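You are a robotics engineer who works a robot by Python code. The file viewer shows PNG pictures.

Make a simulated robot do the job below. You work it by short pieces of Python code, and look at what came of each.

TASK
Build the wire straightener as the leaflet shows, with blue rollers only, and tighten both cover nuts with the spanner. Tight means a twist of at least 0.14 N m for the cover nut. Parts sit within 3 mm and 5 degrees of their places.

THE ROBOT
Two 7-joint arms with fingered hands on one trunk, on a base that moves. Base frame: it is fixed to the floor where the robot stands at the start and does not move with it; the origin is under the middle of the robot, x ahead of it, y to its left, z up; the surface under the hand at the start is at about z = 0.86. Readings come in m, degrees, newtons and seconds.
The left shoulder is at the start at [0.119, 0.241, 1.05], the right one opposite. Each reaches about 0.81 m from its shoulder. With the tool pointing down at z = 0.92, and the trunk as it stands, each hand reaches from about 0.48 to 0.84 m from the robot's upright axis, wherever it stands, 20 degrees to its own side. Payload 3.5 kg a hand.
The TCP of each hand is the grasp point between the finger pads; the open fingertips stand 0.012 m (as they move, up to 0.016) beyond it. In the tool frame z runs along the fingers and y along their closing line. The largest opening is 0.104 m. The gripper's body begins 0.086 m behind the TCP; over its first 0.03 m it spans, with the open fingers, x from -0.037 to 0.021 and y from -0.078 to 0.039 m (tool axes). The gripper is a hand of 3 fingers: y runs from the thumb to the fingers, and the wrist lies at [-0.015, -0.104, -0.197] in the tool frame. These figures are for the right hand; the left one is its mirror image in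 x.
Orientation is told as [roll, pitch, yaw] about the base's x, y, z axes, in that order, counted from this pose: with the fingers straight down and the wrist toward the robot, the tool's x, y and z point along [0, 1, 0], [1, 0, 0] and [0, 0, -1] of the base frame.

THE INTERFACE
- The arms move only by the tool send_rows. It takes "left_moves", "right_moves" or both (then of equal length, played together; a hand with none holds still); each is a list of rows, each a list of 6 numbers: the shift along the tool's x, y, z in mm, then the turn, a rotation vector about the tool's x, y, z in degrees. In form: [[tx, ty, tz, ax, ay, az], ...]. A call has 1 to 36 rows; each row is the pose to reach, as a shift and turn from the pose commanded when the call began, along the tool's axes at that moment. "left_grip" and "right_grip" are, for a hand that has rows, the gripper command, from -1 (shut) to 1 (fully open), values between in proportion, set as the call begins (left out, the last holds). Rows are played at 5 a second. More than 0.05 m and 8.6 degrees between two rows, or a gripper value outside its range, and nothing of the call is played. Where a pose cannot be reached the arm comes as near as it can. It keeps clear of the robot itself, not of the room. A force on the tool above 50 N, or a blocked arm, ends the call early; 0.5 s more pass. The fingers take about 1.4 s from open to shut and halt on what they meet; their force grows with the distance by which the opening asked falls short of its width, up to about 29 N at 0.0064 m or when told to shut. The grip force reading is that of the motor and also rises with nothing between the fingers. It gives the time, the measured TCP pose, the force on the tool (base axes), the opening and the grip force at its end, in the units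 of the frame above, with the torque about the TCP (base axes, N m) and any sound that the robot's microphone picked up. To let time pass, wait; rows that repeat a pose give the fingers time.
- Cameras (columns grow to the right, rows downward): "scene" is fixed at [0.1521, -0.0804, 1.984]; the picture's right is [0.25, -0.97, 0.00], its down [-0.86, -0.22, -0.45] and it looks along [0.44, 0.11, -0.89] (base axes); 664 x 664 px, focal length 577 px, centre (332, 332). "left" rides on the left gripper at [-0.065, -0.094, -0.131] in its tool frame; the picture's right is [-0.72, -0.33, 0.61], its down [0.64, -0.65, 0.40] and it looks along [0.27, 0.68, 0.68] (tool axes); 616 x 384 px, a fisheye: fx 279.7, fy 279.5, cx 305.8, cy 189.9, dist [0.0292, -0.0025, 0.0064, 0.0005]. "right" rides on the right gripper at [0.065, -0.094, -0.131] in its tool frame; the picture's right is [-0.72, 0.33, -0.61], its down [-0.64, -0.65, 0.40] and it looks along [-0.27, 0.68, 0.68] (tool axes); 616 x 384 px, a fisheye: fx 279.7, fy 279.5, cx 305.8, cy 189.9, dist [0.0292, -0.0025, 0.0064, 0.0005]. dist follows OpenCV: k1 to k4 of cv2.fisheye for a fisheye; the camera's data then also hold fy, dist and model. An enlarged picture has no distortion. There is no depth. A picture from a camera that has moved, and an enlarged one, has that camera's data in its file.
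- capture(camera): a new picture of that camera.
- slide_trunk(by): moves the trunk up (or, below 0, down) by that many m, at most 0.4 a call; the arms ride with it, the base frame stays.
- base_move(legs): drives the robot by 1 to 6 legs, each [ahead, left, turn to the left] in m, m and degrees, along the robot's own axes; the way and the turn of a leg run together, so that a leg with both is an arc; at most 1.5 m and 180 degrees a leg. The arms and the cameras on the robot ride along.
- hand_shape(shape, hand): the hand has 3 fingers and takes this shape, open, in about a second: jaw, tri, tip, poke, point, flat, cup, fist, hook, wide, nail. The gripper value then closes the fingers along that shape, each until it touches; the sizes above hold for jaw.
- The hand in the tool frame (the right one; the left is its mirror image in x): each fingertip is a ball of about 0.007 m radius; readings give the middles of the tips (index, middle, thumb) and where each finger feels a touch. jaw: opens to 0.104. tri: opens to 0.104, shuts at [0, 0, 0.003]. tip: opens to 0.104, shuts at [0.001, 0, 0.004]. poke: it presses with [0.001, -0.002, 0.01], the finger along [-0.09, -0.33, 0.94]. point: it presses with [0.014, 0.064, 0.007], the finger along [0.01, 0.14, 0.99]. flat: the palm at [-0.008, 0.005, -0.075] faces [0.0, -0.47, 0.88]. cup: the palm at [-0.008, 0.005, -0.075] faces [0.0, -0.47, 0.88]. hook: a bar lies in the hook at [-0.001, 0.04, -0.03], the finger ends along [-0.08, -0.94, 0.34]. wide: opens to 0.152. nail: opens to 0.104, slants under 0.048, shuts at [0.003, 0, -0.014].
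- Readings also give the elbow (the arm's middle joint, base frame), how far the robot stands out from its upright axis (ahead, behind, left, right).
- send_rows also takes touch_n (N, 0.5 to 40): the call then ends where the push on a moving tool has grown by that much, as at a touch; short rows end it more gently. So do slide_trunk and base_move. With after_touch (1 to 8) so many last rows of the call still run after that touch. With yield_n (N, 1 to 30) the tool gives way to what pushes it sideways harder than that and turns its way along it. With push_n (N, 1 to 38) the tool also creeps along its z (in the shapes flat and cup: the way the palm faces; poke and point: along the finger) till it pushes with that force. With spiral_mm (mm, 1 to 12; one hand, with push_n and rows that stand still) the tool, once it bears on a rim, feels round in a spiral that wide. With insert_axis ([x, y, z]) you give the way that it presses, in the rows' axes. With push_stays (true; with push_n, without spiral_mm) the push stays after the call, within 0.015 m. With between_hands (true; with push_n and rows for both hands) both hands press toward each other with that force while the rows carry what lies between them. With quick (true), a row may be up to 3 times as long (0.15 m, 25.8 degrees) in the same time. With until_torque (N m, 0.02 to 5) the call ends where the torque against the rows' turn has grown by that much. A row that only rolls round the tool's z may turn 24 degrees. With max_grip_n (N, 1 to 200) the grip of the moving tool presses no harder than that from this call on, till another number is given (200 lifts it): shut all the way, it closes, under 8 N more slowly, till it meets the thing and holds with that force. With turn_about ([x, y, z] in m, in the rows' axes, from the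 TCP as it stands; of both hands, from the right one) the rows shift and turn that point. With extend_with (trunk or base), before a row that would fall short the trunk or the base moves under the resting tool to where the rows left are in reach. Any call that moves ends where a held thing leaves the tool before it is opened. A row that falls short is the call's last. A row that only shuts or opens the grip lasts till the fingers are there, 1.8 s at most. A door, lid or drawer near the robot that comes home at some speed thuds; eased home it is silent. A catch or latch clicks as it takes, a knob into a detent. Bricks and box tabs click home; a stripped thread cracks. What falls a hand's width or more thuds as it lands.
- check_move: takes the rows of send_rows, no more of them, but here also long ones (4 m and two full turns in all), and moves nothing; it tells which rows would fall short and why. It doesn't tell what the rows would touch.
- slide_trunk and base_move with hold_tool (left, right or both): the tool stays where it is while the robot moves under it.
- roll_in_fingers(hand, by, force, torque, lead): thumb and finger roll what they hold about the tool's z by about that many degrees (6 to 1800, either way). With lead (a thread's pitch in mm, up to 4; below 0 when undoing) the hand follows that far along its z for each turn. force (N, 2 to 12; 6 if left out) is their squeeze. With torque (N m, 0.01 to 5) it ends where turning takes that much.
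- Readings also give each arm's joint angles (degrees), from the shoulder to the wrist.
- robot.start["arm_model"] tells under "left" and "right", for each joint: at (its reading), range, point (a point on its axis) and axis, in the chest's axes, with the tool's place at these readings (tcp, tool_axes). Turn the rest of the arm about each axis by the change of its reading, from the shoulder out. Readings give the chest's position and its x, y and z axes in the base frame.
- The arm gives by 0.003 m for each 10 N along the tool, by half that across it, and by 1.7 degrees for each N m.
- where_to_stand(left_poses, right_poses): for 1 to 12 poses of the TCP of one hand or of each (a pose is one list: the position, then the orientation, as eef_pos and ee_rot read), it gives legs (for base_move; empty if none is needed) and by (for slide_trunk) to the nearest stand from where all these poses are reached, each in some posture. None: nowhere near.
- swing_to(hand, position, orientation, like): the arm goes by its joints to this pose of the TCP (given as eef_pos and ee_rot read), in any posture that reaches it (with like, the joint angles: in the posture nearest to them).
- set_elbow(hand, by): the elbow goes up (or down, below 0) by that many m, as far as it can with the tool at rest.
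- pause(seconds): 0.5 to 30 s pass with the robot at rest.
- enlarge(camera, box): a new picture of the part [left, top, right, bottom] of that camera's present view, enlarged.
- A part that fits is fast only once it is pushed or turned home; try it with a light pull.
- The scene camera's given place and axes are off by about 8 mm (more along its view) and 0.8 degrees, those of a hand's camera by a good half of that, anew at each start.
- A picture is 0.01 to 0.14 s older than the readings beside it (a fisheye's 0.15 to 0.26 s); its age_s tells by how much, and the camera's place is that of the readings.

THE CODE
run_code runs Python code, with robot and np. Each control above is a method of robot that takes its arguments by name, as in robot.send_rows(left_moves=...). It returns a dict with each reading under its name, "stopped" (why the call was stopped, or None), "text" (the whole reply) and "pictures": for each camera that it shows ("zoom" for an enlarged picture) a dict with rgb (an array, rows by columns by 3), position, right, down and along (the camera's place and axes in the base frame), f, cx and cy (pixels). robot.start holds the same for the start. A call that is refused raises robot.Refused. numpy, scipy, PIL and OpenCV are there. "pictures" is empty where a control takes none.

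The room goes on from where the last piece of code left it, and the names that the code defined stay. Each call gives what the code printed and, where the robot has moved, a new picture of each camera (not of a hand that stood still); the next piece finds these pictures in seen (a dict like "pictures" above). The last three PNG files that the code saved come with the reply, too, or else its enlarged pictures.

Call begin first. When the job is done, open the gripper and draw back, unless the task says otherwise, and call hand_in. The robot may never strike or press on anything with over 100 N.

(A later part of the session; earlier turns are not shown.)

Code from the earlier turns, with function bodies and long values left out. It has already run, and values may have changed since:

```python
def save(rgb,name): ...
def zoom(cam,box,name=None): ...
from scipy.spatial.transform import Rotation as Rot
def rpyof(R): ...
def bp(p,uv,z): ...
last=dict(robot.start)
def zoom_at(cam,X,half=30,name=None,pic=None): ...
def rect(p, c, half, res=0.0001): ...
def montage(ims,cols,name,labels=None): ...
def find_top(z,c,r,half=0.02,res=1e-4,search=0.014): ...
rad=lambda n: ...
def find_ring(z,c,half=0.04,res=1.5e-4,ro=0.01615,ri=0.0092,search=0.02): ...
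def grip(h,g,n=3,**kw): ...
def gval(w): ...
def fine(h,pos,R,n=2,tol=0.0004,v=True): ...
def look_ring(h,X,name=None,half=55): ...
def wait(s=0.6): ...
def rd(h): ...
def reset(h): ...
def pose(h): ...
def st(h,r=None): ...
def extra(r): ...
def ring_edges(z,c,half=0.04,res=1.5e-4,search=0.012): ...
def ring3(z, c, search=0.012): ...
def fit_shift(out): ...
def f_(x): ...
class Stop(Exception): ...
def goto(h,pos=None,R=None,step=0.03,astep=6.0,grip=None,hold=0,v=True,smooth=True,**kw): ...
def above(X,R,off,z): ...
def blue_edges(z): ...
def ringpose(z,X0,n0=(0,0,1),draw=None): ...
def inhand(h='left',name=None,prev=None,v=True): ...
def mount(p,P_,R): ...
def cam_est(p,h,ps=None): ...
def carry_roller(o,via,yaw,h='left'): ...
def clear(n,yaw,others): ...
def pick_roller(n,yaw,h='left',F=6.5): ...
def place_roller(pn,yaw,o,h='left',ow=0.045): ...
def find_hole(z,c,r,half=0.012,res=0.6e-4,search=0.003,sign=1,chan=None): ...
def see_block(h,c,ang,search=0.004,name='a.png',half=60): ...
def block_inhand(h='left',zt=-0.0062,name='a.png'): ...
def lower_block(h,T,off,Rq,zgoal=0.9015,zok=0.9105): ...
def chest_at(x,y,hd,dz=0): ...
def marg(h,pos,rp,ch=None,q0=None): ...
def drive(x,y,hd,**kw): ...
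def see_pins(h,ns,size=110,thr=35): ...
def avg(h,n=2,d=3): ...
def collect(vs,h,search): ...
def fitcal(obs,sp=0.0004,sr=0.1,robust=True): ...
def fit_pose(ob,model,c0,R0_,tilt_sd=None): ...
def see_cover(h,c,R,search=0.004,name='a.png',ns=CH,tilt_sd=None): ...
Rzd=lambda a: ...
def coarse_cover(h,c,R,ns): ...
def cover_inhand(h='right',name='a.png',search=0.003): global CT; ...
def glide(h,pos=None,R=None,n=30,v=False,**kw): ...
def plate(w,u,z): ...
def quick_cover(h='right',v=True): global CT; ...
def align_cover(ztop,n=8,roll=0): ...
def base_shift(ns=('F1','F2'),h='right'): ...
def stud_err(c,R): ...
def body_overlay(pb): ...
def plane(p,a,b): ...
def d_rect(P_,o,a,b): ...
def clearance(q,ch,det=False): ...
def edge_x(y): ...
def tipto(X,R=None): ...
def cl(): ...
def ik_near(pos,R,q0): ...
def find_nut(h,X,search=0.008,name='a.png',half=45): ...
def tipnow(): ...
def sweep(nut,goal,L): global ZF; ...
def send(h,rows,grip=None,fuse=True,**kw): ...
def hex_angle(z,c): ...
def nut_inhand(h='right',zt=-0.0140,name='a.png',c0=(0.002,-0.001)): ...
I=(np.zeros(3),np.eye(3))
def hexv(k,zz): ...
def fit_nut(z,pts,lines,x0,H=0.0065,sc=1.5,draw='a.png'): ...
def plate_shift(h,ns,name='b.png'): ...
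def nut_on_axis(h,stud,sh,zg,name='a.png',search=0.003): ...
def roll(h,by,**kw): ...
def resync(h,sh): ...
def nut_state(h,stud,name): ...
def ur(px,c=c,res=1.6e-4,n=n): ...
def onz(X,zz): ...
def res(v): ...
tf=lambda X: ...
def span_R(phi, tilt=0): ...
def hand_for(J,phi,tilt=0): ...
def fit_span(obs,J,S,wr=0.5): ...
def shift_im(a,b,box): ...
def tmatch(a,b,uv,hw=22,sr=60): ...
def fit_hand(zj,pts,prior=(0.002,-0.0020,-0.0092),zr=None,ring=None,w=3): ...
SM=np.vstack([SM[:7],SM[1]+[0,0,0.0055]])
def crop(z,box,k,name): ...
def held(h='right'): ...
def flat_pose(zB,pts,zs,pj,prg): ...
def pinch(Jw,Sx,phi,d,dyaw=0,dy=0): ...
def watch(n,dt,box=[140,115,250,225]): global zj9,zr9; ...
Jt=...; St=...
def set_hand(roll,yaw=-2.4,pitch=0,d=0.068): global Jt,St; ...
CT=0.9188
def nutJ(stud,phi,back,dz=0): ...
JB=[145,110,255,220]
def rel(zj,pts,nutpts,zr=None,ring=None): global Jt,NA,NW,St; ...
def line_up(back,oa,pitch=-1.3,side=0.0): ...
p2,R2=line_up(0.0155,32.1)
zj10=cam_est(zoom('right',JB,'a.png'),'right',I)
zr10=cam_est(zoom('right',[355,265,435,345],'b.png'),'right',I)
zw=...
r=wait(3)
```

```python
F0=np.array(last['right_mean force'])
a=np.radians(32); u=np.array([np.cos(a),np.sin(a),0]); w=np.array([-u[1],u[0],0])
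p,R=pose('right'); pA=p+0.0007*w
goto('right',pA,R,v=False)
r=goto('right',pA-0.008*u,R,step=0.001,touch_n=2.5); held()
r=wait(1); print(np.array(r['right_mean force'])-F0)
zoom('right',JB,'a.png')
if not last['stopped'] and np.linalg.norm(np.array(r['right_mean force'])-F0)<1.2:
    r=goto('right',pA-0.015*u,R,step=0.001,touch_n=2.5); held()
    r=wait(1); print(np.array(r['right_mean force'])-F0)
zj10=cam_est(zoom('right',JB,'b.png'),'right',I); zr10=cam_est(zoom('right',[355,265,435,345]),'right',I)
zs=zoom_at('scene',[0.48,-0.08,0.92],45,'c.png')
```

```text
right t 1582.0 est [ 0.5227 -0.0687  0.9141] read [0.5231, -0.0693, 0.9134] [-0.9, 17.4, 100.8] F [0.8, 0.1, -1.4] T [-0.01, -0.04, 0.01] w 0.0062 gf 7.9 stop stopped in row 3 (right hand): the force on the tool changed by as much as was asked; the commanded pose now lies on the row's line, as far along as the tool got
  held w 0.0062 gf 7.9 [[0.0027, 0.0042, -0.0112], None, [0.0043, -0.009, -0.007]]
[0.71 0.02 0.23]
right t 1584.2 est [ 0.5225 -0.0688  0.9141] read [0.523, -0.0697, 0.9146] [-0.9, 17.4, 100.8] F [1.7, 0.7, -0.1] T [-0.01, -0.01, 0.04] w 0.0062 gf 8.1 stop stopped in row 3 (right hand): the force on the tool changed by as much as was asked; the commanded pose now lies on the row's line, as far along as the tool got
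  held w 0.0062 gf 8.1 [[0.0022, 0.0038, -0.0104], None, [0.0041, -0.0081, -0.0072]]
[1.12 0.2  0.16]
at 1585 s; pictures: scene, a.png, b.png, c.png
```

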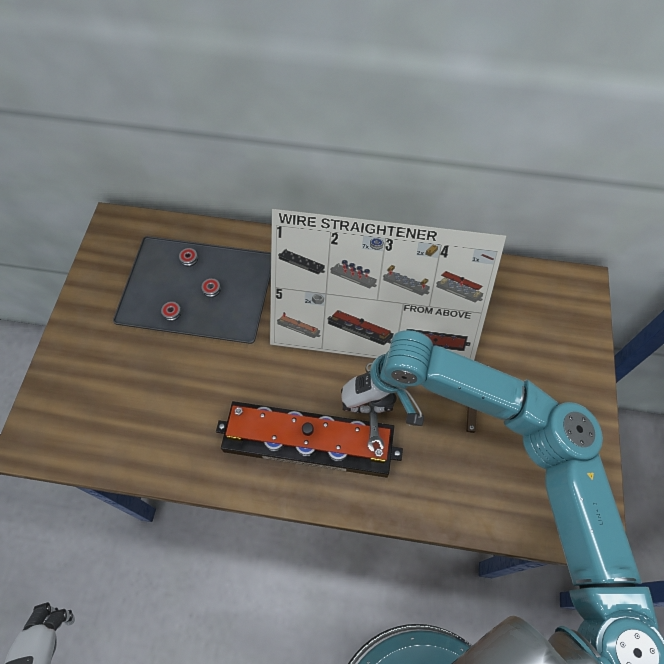

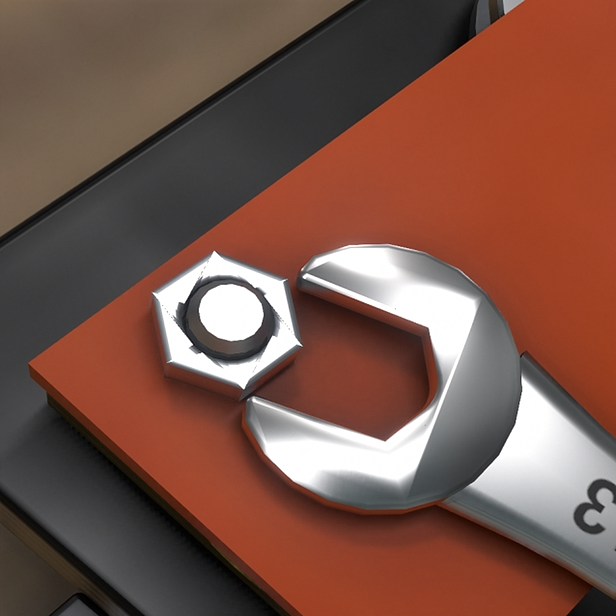

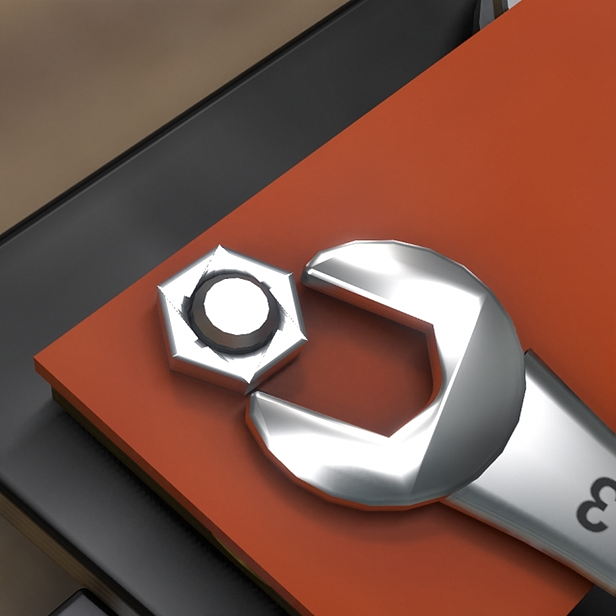

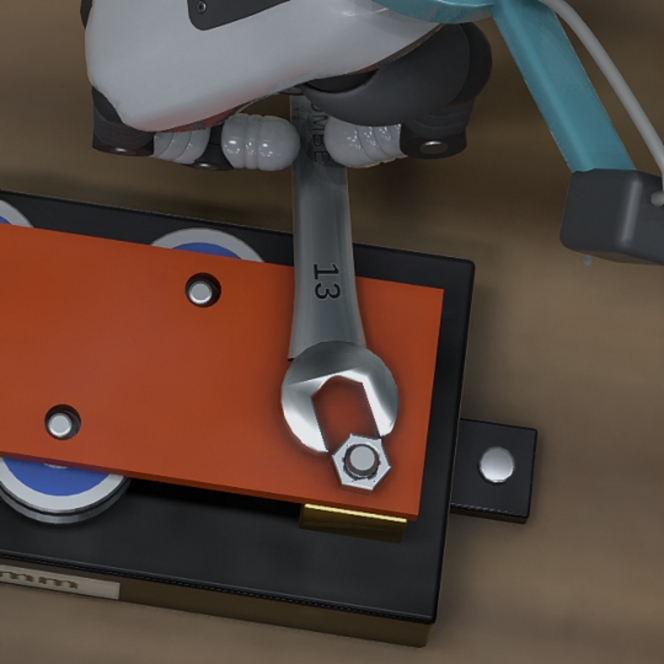

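```python
zw=rel(zj10,{0:(308,270),1:(434,324),2:(390,437),3:(256,393),7:(428,337)},[(220,246),(291,274),(307,338),(249,381),(173,355),(157,287)],zr10,np.array([262,234]))
save(rect(zw,np.r_[NW[:2]+[0.005,0.003],0.9248],0.016,5e-5),'a.png')
save(rect(zs,np.r_[bp(zs,(355,440),0.9248)],0.016,5e-5),'b.png')
```

```text
resid [ 2.5  2.1 -1.1 -0.2  1.8 -1.6 -0.1  1.8 -3.1 -3.   0.1  0.4 -2.2  0.5] J [ 0.0702 -0.0086 -0.0073] rot [-20.7  -0.6  -5.1]
nut [ 0.442  -0.0966  0.9253] r 0.0074 corner dir 32.9 | jaw [ 0.4547 -0.0884  0.9228] [ 0.4545 -0.0881  0.9216] rpy [ -0.6  -3.4 106.4] open dir 31.3
  jaw from nut: along 15.1  side 0.4 | on plane: along 15.1 side 0.8
at 1585 s; pictures: a.png, b.png
```

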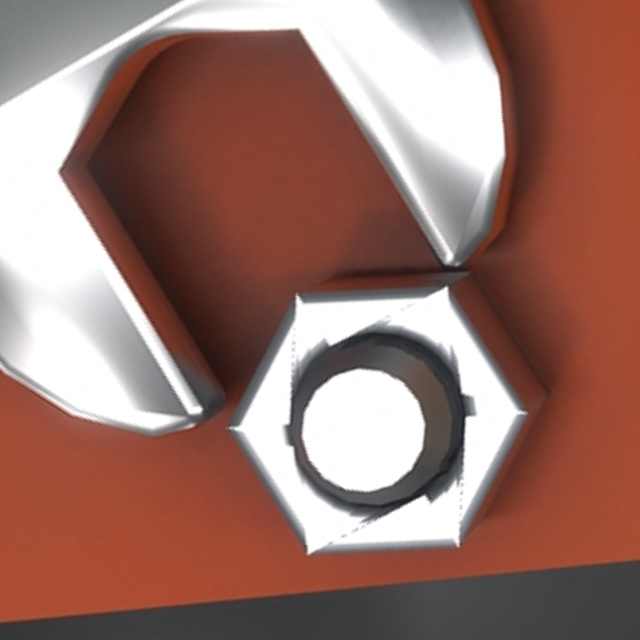

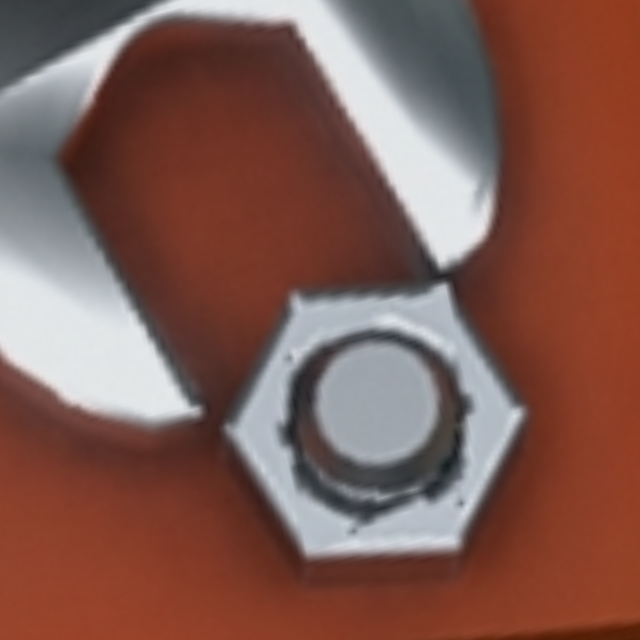

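```python
def about_jaw(dside=0,dalong=0,droll=0,dyaw=0,dz=0):
    p,R=pose('right'); J=p+R@Jt; ax=(R@St)[:,0]
    Q=Rot.from_rotvec([0,0,dyaw],degrees=True).as_matrix()@Rot.from_rotvec(ax*droll,degrees=True).as_matrix()
    return J+Q@(p-J)+u*dalong+w*dside+[0,0,dz],Q@R
pA,RA=about_jaw(-0.0006,0.001,2.5,1.0)
goto('right',pA,RA,v=False,hold=1)
r=wait(0.6); zoom('right',JB,'a.png')
r=goto('right',pA-0.008*u,RA,step=0.001,touch_n=2.5); held()
r=wait(1); print(np.array(r['right_mean force'])-F0)
zj10=cam_est(zoom('right',JB,'b.png'),'right',I); zr10=cam_est(zoom('right',[355,265,435,345]),'right',I)
```

```text
right t 1588.5 est [ 0.5167 -0.0724  0.9142] read [0.5171, -0.0729, 0.9146] [-1.0, 19.8, 102.3] F [-0.3, 0.0, -1.2] T [0.02, 0.01, -0.02] w 0.0058 gf 8.1 stop None
  held w 0.0058 gf 8.1 [[0.0029, 0.004, -0.0121], None, [0.0022, -0.0083, -0.0069]]
[-0.31 -0.32 -0.03]
at 1589 s; pictures: scene, right, a.png, b.png
```

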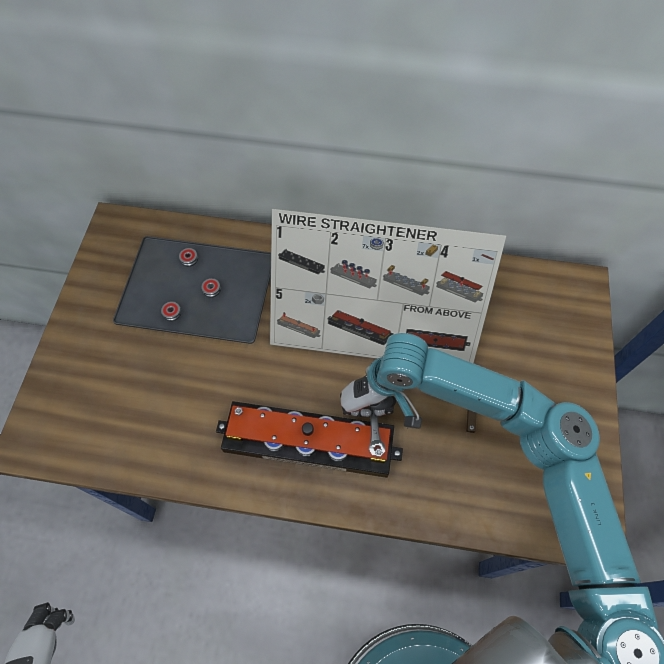

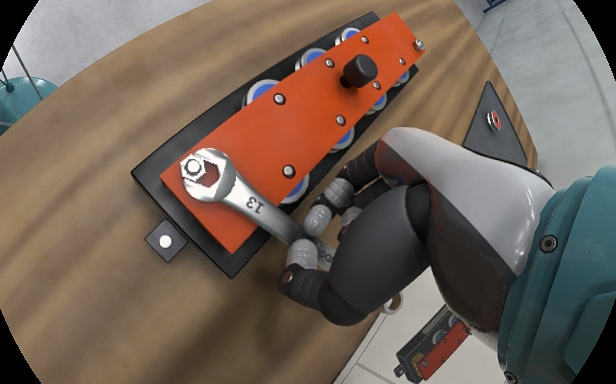

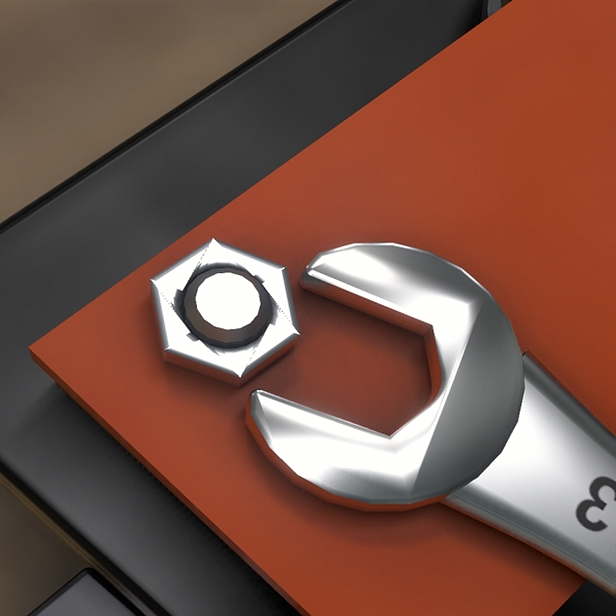

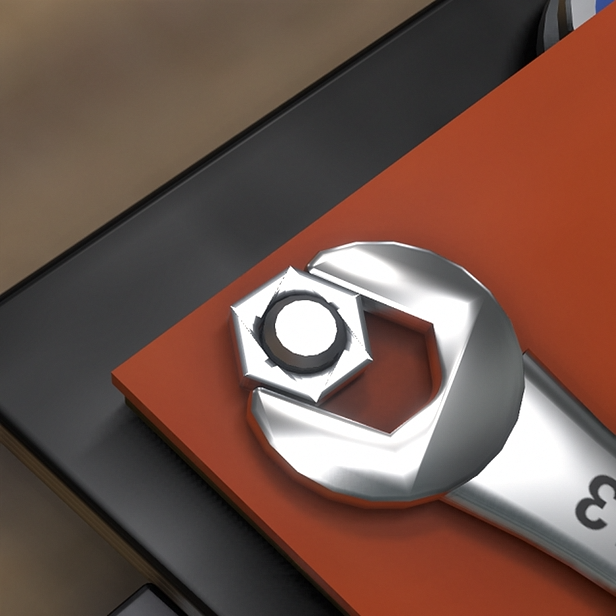

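```python
r=goto('right',pA-0.0155*u,RA,step=0.001,touch_n=2.5); held()
r=wait(3); print(np.array(r['right_mean force'])-F0, r['right_mean force'])
zj10=cam_est(zoom('right',JB,'a.png'),'right',I); zr10=cam_est(zoom('right',[355,265,435,345]),'right',I)
zs=zoom_at('scene',[0.48,-0.08,0.92],45,'b.png')
print(r['text'])
```

```text
right t 1591.4 est [ 0.5106 -0.0762  0.914 ] read [0.5121, -0.0761, 0.9138] [-0.9, 19.8, 102.1] F [-0.5, 0.9, -0.8] T [0.0, 0.02, -0.04] w 0.0058 gf 7.8 stop None
  held w 0.0058 gf 7.8 [[0.0027, 0.0041, -0.0119], None, [0.0021, -0.0081, -0.007]]
[-0.07 -0.17 -0.04] [0.04, -0.03, -0.64]
time: 1594.4
left_eef_pos: [0.0299, 0.2516, 1.0797]
left_ee_rot: [0.1, -0.2, 29.7]
left_ft_force: [0.1, 0.7, -0.8]
left_mean force: [-0.04, 0.01, -0.19]
left_wrist_torque: [0.01, 0.0, 0.0]
left_width: 0.0693
left_gripper_force: 0.1
left_shape: jaw
left_fingertips: [[-0.0062, 0.0414, 0.0038], [0.011, 0.0423, 0.0045], [0.0002, -0.0432, 0.003]]
left_joint angles: [134.5, 86.5, -72.1, 106.2, 98.0, -97.1, 12.3]
left_elbow: [-0.2558, 0.1436, 1.0813]
right_eef_pos: [0.5119, -0.076, 0.9138]
right_ee_rot: [-0.9, 19.8, 102.1]
right_ft_force: [-0.2, -0.3, -0.2]
right_mean force: [0.04, -0.03, -0.64]
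right_wrist_torque: [-0.01, -0.05, 0.01]
right_width: 0.0062
right_gripper_force: 8.5
right_shape: nail
right_fingertips: [[0.0034, 0.0086, -0.0143], [-0.0077, -0.0026, -0.0585], [0.0029, -0.013, -0.0145]]
right_touch: [[0.0019, 0.0047, -0.0103], -, [0.0034, -0.0076, -0.0071]]
right_joint angles: [106.2, 24.7, -72.9, 75.7, 88.4, -89.5, -11.8]
right_elbow: [0.5016, -0.3753, 1.0615]
trunk travel left (down, up): [-0.149, 0.605]
robot x, y, heading: [-0.028, -0.3712, 40.0]
stands out: [0.657, 0.24, 0.599, 0.416]
chest position: [0.05, -0.306, 1.0548]
chest axes: [[0.7351, 0.6179, -0.2789], [-0.6434, 0.7655, 0.0], [0.2135, 0.1794, 0.9603]]
stops so far: 1
at 1594 s; pictures: scene, right, a.png, b.png
```

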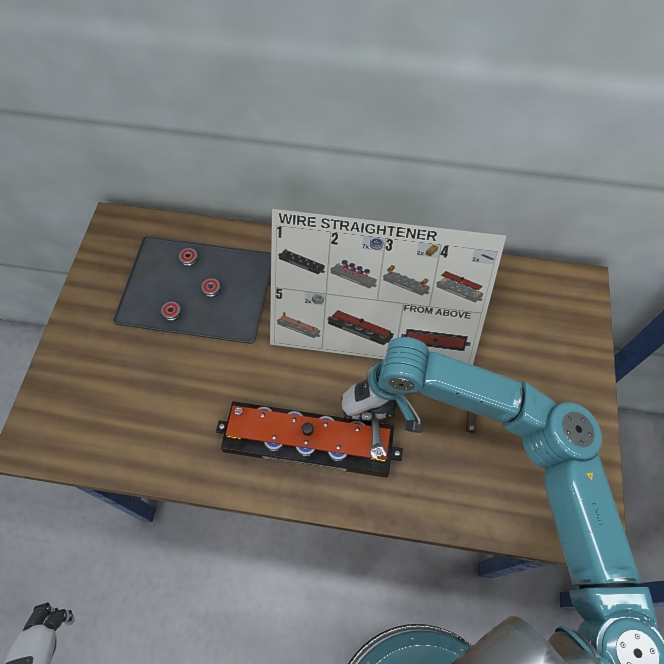

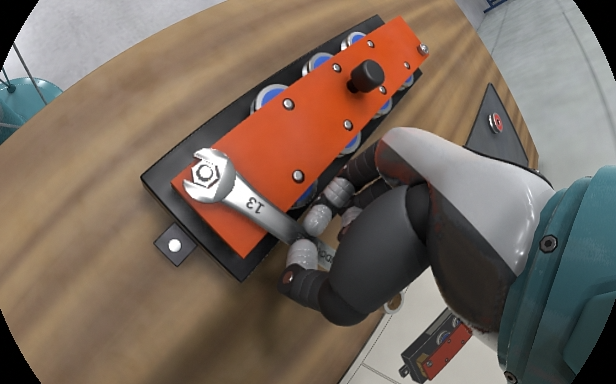

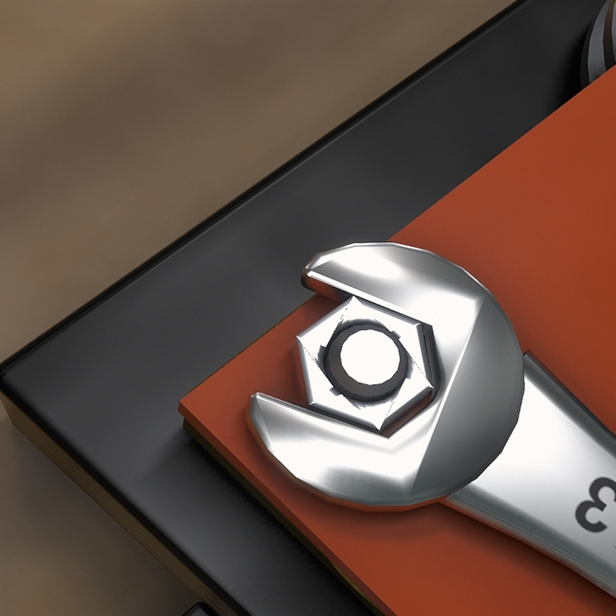

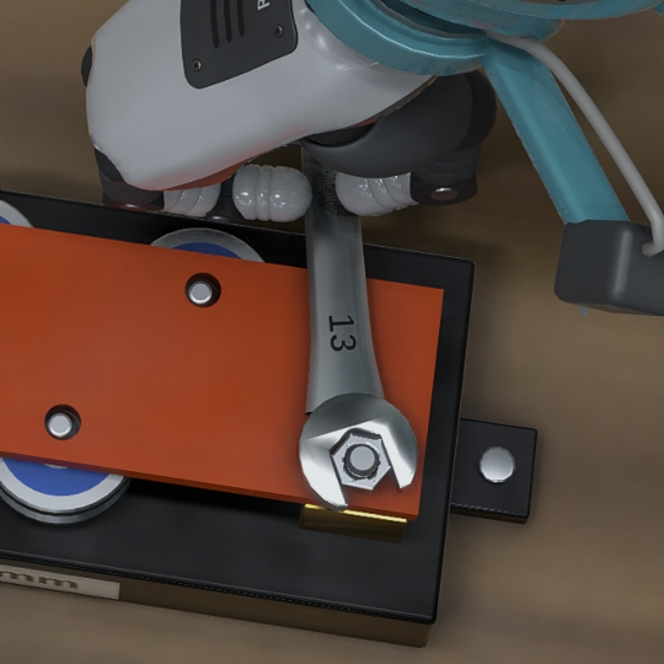

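```python
def nut_from(zj,nutpts):
    p,R=pose('right'); zw=dict(zj); zw['position']=p+R@zj['position']
    for k in('right','down','along'): zw[k]=R@zj[k]
    N=np.array([bp(zw,uv,0.9253) for uv in nutpts]); c=N.mean(0); d=N-c
    print('nut',c.round(4),'corner dir',round(np.degrees(np.angle(np.mean(np.exp(6j*np.arctan2(d[:,1],d[:,0])))))/6%60,1)); return c
NC=nut_from(zj10,[(354,297),(420,324),(432,387),(378,429),(310,402),(296,337)])
def wrench(n=4,dt=0.5):
    F=[];T=[]
    for k in range(n):
        r=wait(dt); F.append(r['right_mean force']); T.append(r['right_wrist_torque'])
    return np.mean(F,0),np.mean(T,0)
Fb,Tb=wrench(8); print(Fb,Tb)
Fb=np.array([0,0,Fb[2]]); Tb=np.array([Tb[0],Tb[1],0])
def torque(n=4):
    F,T=wrench(n); p,R=pose('right'); rr=(p-NC); F=F-Fb; T=T-Tb
    e=rr[:2]/np.linalg.norm(rr[:2]); tf=rr[0]*F[1]-rr[1]*F[0]
    return tf+T[2],tf,F[:2]@e,F[2]
ANG=0
def turn(da,dr=0,n=4):
    global ANG
    p,R=pose('right'); Q=Rot.from_rotvec([0,0,-da],degrees=True).as_matrix(); rr=Q@(p-NC); e=np.r_[rr[:2]/np.linalg.norm(rr[:2]),0]
    r=goto('right',NC+rr+dr*e,Q@R,step=0.001,astep=0.8,v=False,smooth=False,hold=1); ANG+=da
    t=torque(n); print('ang %.1f torque %.3f (force part %.3f) radial %.2f Fz %.2f'%(ANG,*t),last['right_width'],last.get('right_touch'),[v for k,v in r.items() if 'sound' in k]); return t
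for k in range(8):
    t=turn(1.5)
    if t[0]>0.13 or not last.get('right_touch'): break
zoom('right',JB,'a.png'); zs=zoom_at('scene',[0.48,-0.09,0.92],45,'b.png')
```

```text
nut [ 0.442  -0.0975  0.9253] corner dir 32.1
[ 0.0012  0.14   -0.5875] [-0.0138  0.     -0.0163]
ang 1.5 torque 0.017 (force part 0.022) radial 0.11 Fz -0.02 0.006 [[0.0041, 0.0052, -0.0119], None, [0.0022, -0.0078, -0.0064]] []
ang 3.0 torque 0.068 (force part 0.095) radial 0.03 Fz -0.27 0.006 [[0.0047, 0.0058, -0.0123], None, [0.0024, -0.0077, -0.007]] []
ang 4.5 torque 0.152 (force part 0.152) radial 1.89 Fz 0.08 0.0051 [[0.0019, 0.0054, -0.011], None, [0.0002, -0.007, -0.0068]] []
at 1607 s; pictures: scene, right, a.png, b.png
```

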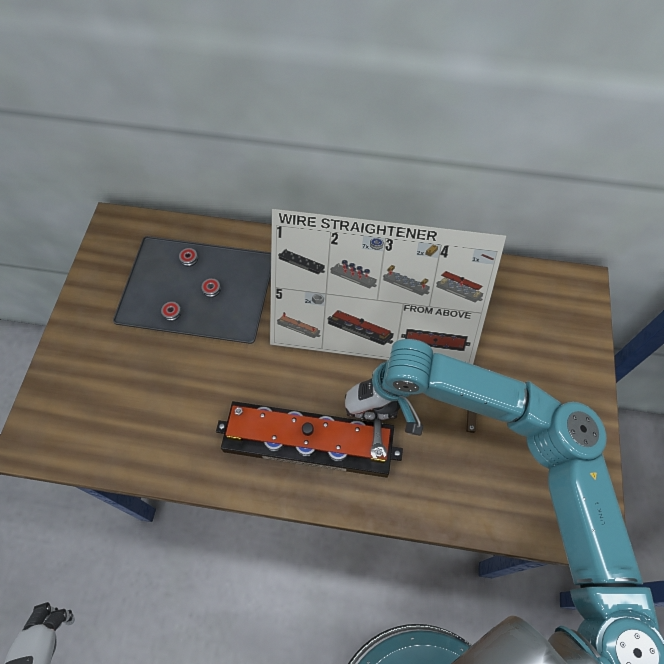

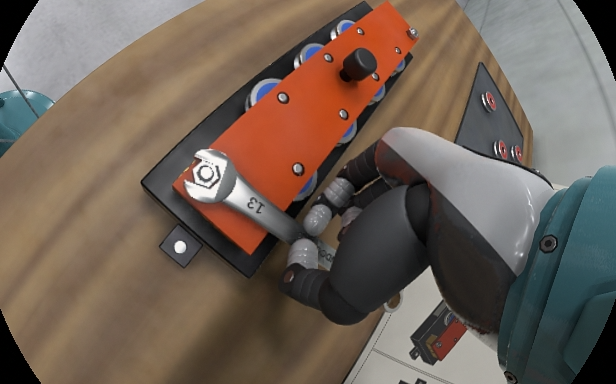

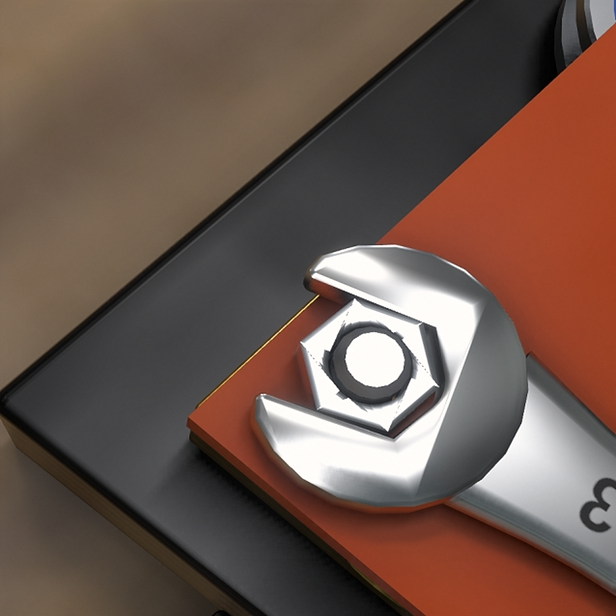

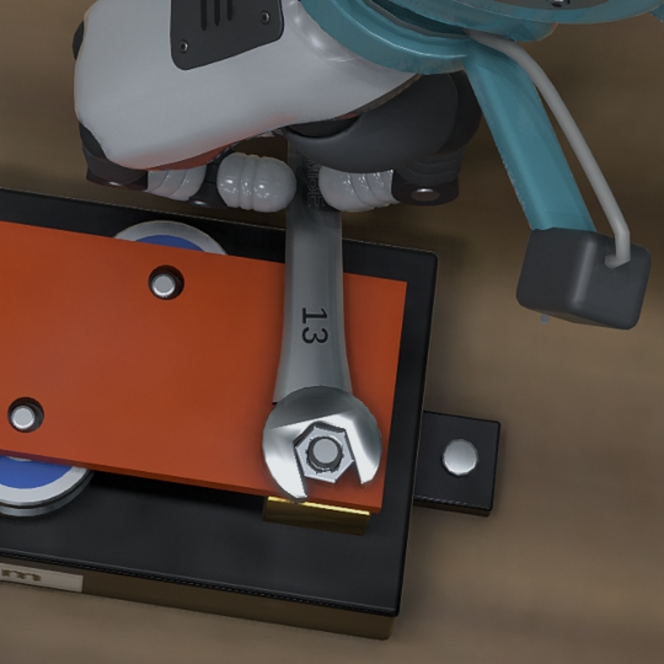

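```python
def hexnow(name=None):
    z=cam_est(zoom('right',[172,138,252,218],name),'right'); c=np.r_[NC[:2],0.9253]
    X,sc,_=find_top(z,np.r_[NC[:2],0.9277],rad('studR'),half=0.012,search=0.003)
    a,af,im=hex_angle(z,np.r_[X[:2],0.9253]); return a,af,im,X
a0,af,im0,X=hexnow(); print('flat normal',a0,af,X)
nut_from(cam_est(zoom('right',JB),'right',I),[(354,299),(422,322),(438,386),(388,431),(318,407),(301,342)])
print(torque(6))
ims=[im0]
for k in range(5):
    t=turn(0.8,dr=0.0002 if k==0 else 0,n=6)
    a,af,im,X=hexnow(); ims.append(im); print('   flat normal',a,round(af,4),X.round(4))
    if t[0]>0.20 or not last.get('right_touch'): break
montage(ims,3,'b.png'); zoom('right',JB,'a.png');
```

```text
flat normal 0.0 0.0124 [ 0.4427 -0.0971  0.9277]
nut [ 0.4427 -0.0971  0.9253] corner dir 31.0
(np.float64(0.12768120711300127), np.float64(0.1410145404463346), np.float64(2.164455195118072), np.float64(0.14583333333333326))
ang 5.3 torque 0.159 (force part 0.150) radial 2.65 Fz 0.16 0.005 [[0.0029, 0.0056, -0.0116], None, [0.002, -0.007, -0.0074]] []
   flat normal 0.0 0.0124 [ 0.4429 -0.0971  0.9277]
ang 6.1 torque 0.141 (force part 0.133) radial 0.23 Fz -0.02 0.005 [[0.0027, 0.0044, -0.0112], None, [0.0034, -0.0081, -0.0075]] []
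   flat normal 58.0 0.0124 [ 0.4426 -0.0972  0.9277]
ang 6.9 torque 0.151 (force part 0.151) radial 2.10 Fz 0.06 0.005 [[0.0023, 0.0054, -0.0111], None, [0.0019, -0.0079, -0.0071]] []
   flat normal 57.0 0.0124 [ 0.4427 -0.097   0.9277]
ang 7.7 torque 0.143 (force part 0.137) radial 1.98 Fz 0.12 0.005 [[0.0013, 0.005, -0.0109], None, [0.0044, -0.0077, -0.0069]] []
   flat normal 0.0 0.0124 [ 0.4428 -0.0972  0.9277]
ang 8.5 torque 0.150 (force part 0.125) radial 0.62 Fz 0.04 0.0052 [[0.0013, 0.0047, -0.0109], None, [0.0039, -0.0083, -0.0073]] []
   flat normal 0.0 0.0124 [ 0.4427 -0.0972  0.9277]
at 1628 s; pictures: scene, right, b.png, a.png
```

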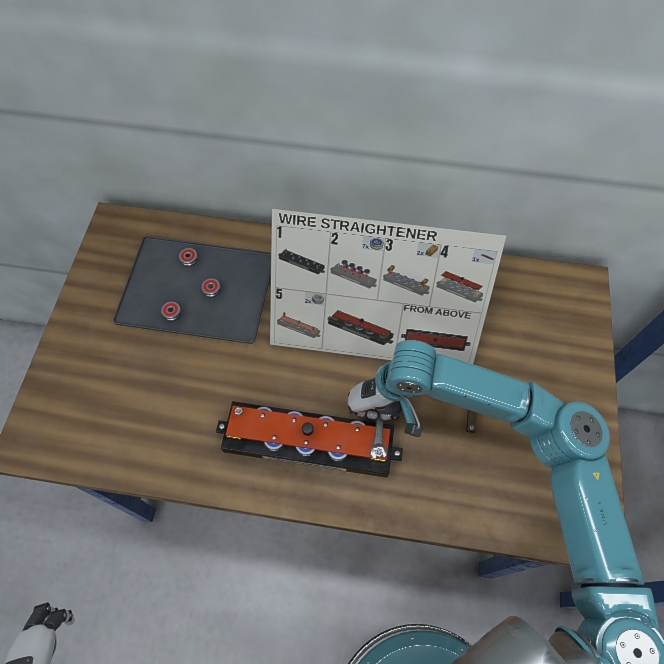

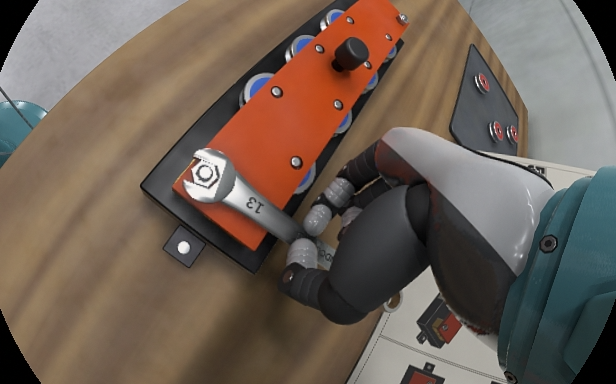

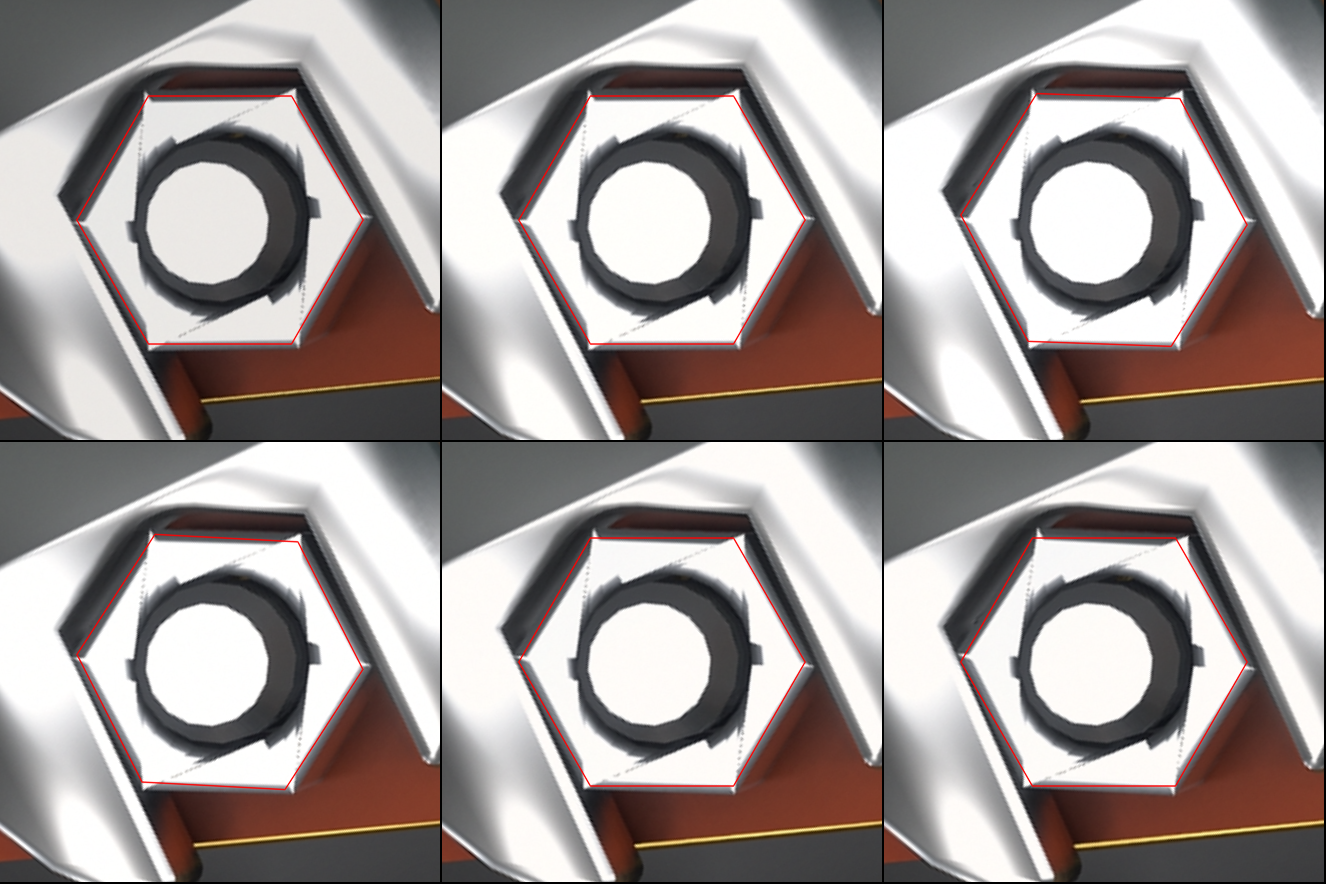

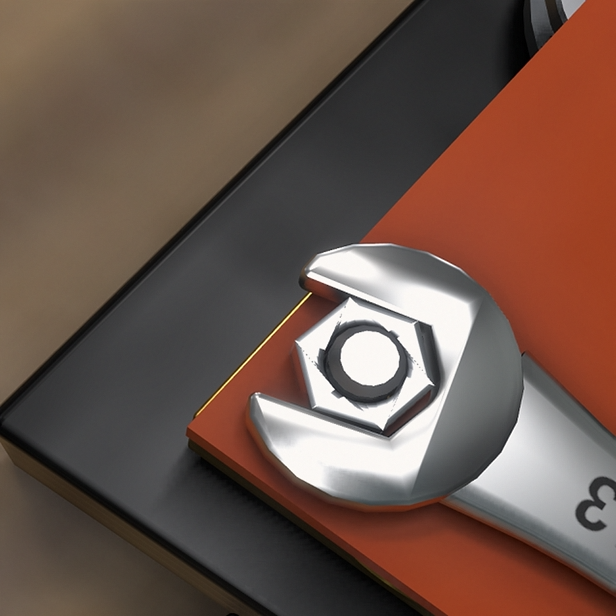

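```python
NC=np.array([0.4427,-0.0972,0.9253])
ims=[]
for k in range(6):
    dr=0.0002 if t[2]>1.5 else (-0.0003 if t[2]<-0.5 else 0)
    t=turn(3.0,dr=dr,n=5)
    a,af,im,X=hexnow(); ims.append(im); print('   flat normal',a,round(af,4),X.round(4))
    if t[0]>0.215 or not last.get('right_touch'): break
montage(ims,3,'b.png'); zoom('right',JB,'a.png');
```

```text
ang 11.5 torque 0.170 (force part 0.134) radial 2.33 Fz 0.08 0.0052 [[0.0023, 0.0046, -0.0114], None, [0.0054, -0.0082, -0.0071]] []
   flat normal 58.0 0.0124 [ 0.4429 -0.098   0.9277]
ang 14.5 torque 0.155 (force part 0.163) radial -0.92 Fz -0.02 0.0047 [[0.0027, 0.0049, -0.0111], None, [0.0031, -0.008, -0.0068]] []
   flat normal 49.0 0.0124 [ 0.4431 -0.0975  0.9277]
ang 17.5 torque 0.162 (force part 0.170) radial -0.54 Fz 0.34 0.0047 [[0.0016, 0.0053, -0.0108], None, [0.0044, -0.0073, -0.0062]] []
   flat normal 48.0 0.0124 [ 0.443  -0.0981  0.9277]
ang 20.5 torque 0.182 (force part 0.180) radial 1.37 Fz -0.20 0.0055 [[0.0027, 0.005, -0.011], None, [0.0035, -0.0072, -0.0062]] []
   flat normal 49.0 0.0124 [ 0.4425 -0.0974  0.9277]
ang 23.5 torque 0.181 (force part 0.141) radial 1.93 Fz -0.11 0.006 [[0.0017, 0.0049, -0.0119], None, [0.0044, -0.008, -0.0071]] []
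   flat normal 47.0 0.0124 [ 0.4423 -0.0981  0.9277]
ang 26.5 torque 0.198 (force part 0.188) radial 1.42 Fz 0.01 0.006 [[0.0018, 0.0055, -0.0105], None, [0.0045, -0.0078, -0.0069]] []
   flat normal 43.0 0.0124 [ 0.4424 -0.0979  0.9277]
at 1651 s; pictures: scene, right, b.png, a.png
```

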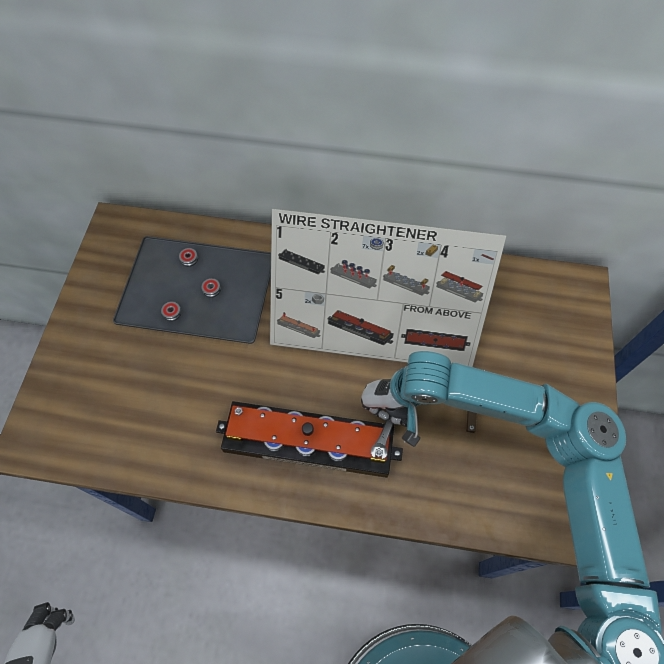

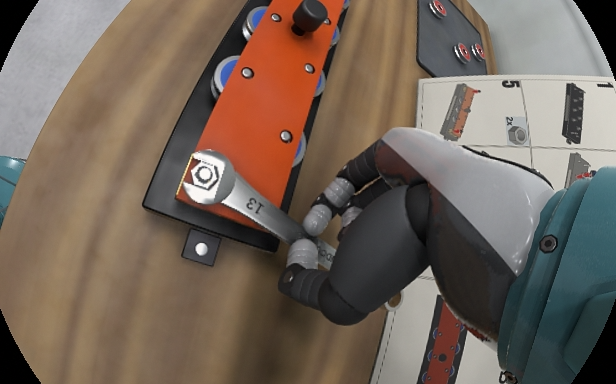

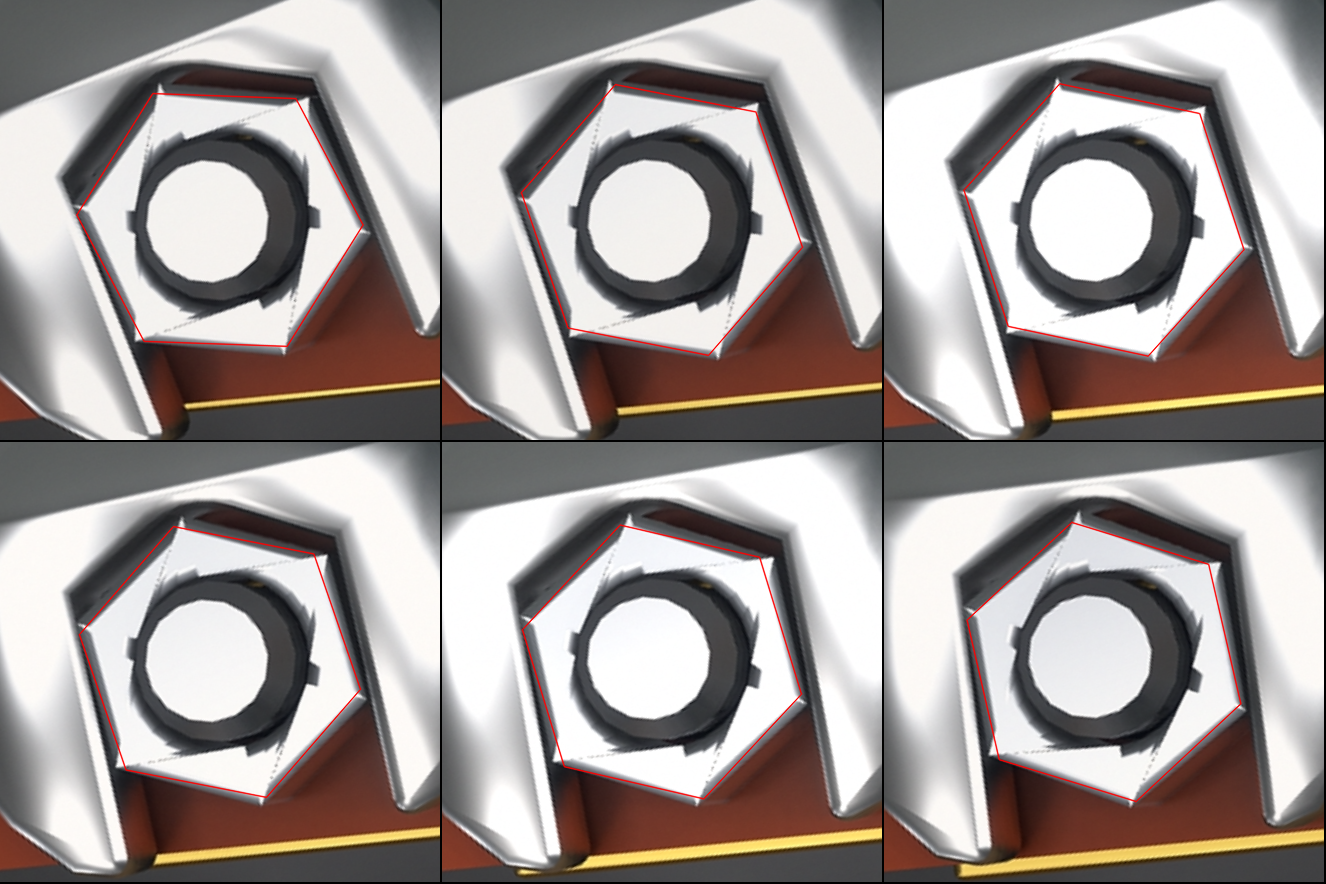

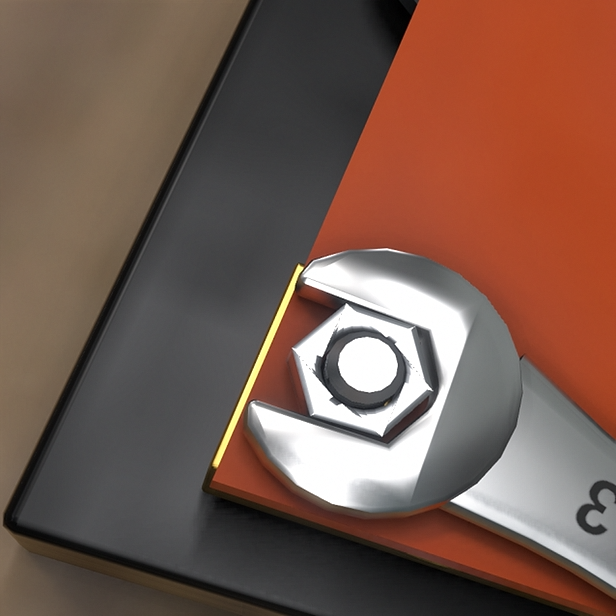

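```python
ims=[]
for k in range(4):
    dr=0.0002 if t[2]>1.5 else (-0.0003 if t[2]<-0.5 else 0)
    t=turn(3.5,dr=dr,n=6)
    a,af,im,X=hexnow(); ims.append(im); print('   flat normal',a,round(af,4),X.round(4))
    if t[0]>0.235 or not last.get('right_touch'): break
print('final',np.round(torque(10),3))
montage(ims,2,'b.png'); zj10=cam_est(zoom('right',JB,'a.png'),'right',I); zr10=cam_est(zoom('right',[355,265,435,345],'c.png'),'right',I)
```

```text
ang 30.0 torque 0.171 (force part 0.154) radial 1.38 Fz -0.06 0.006 [[0.0029, 0.0047, -0.0121], None, [0.0052, -0.0086, -0.0071]] []
   flat normal 40.0 0.0124 [ 0.4425 -0.0978  0.9277]
ang 33.5 torque 0.243 (force part 0.198) radial 1.20 Fz -0.24 0.006 [[0.0019, 0.0054, -0.0127], None, [0.0059, -0.0077, -0.0065]] []
   flat normal 36.0 0.0124 [ 0.4422 -0.0985  0.9277]
final [ 0.24   0.195  1.116 -0.207]
at 1664 s; pictures: scene, right, b.png, a.png, c.png
```

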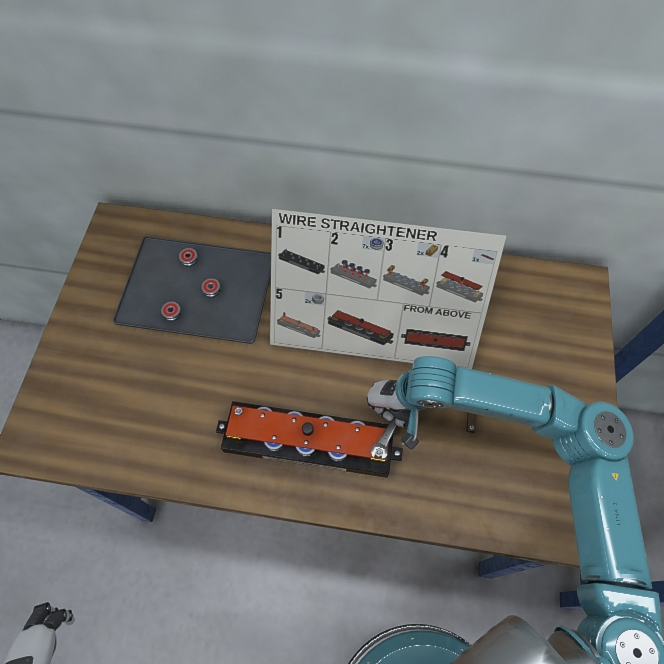

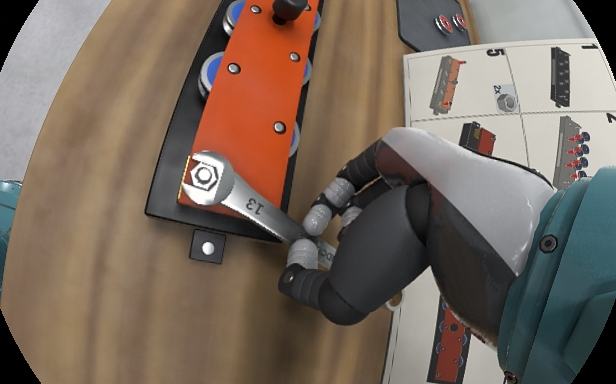

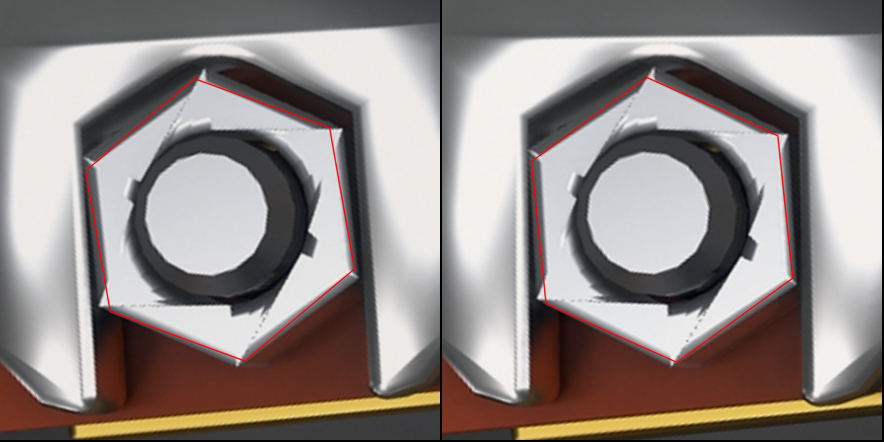

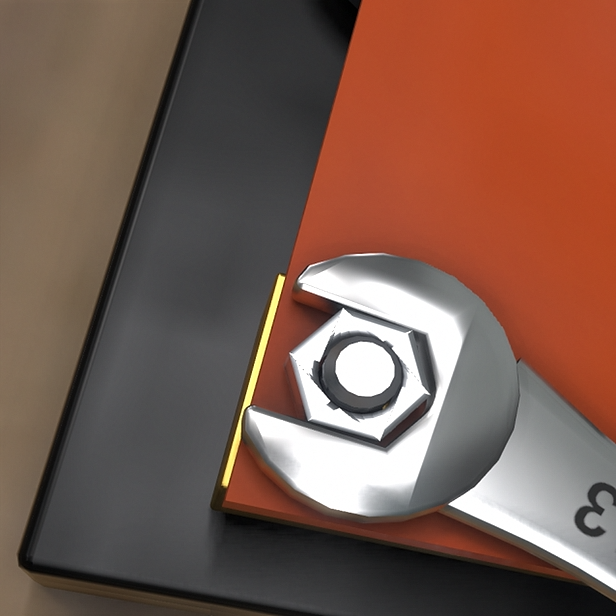

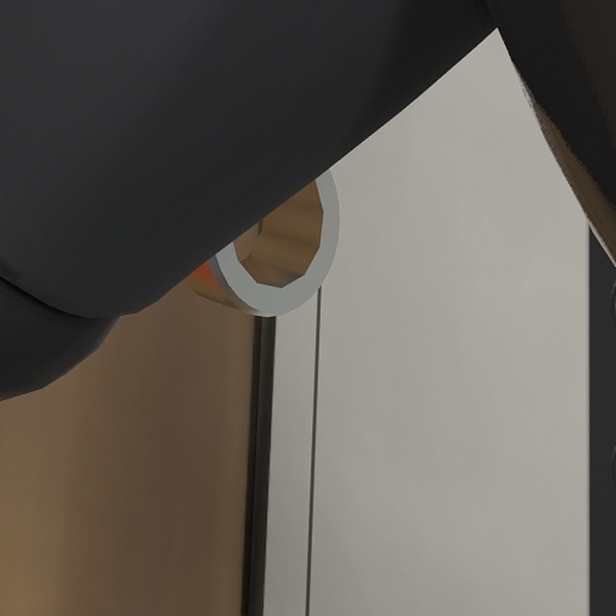

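```python
t=turn(-2.5,dr=0.0003,n=3)
for k in range(3):
    if t[0]<0.03: break
    t=turn(-0.8,n=3)
zj10=cam_est(zoom('right',JB,'a.png'),'right',I)
a,af,im,X=hexnow(); save(im,'b.png'); print(a,pose('right')[0],rpyof(pose('right')[1]))
```

```text
ang 31.0 torque -0.003 (force part 0.001) radial 1.48 Fz 0.03 0.0057 [[0.002, 0.0042, -0.0106], None, [0.0043, -0.0085, -0.0061]] []
35.0 [ 0.5123 -0.1143  0.9142] [-0.8225 19.8369 70.982 ]
at 1667 s; pictures: scene, a.png, b.png
```

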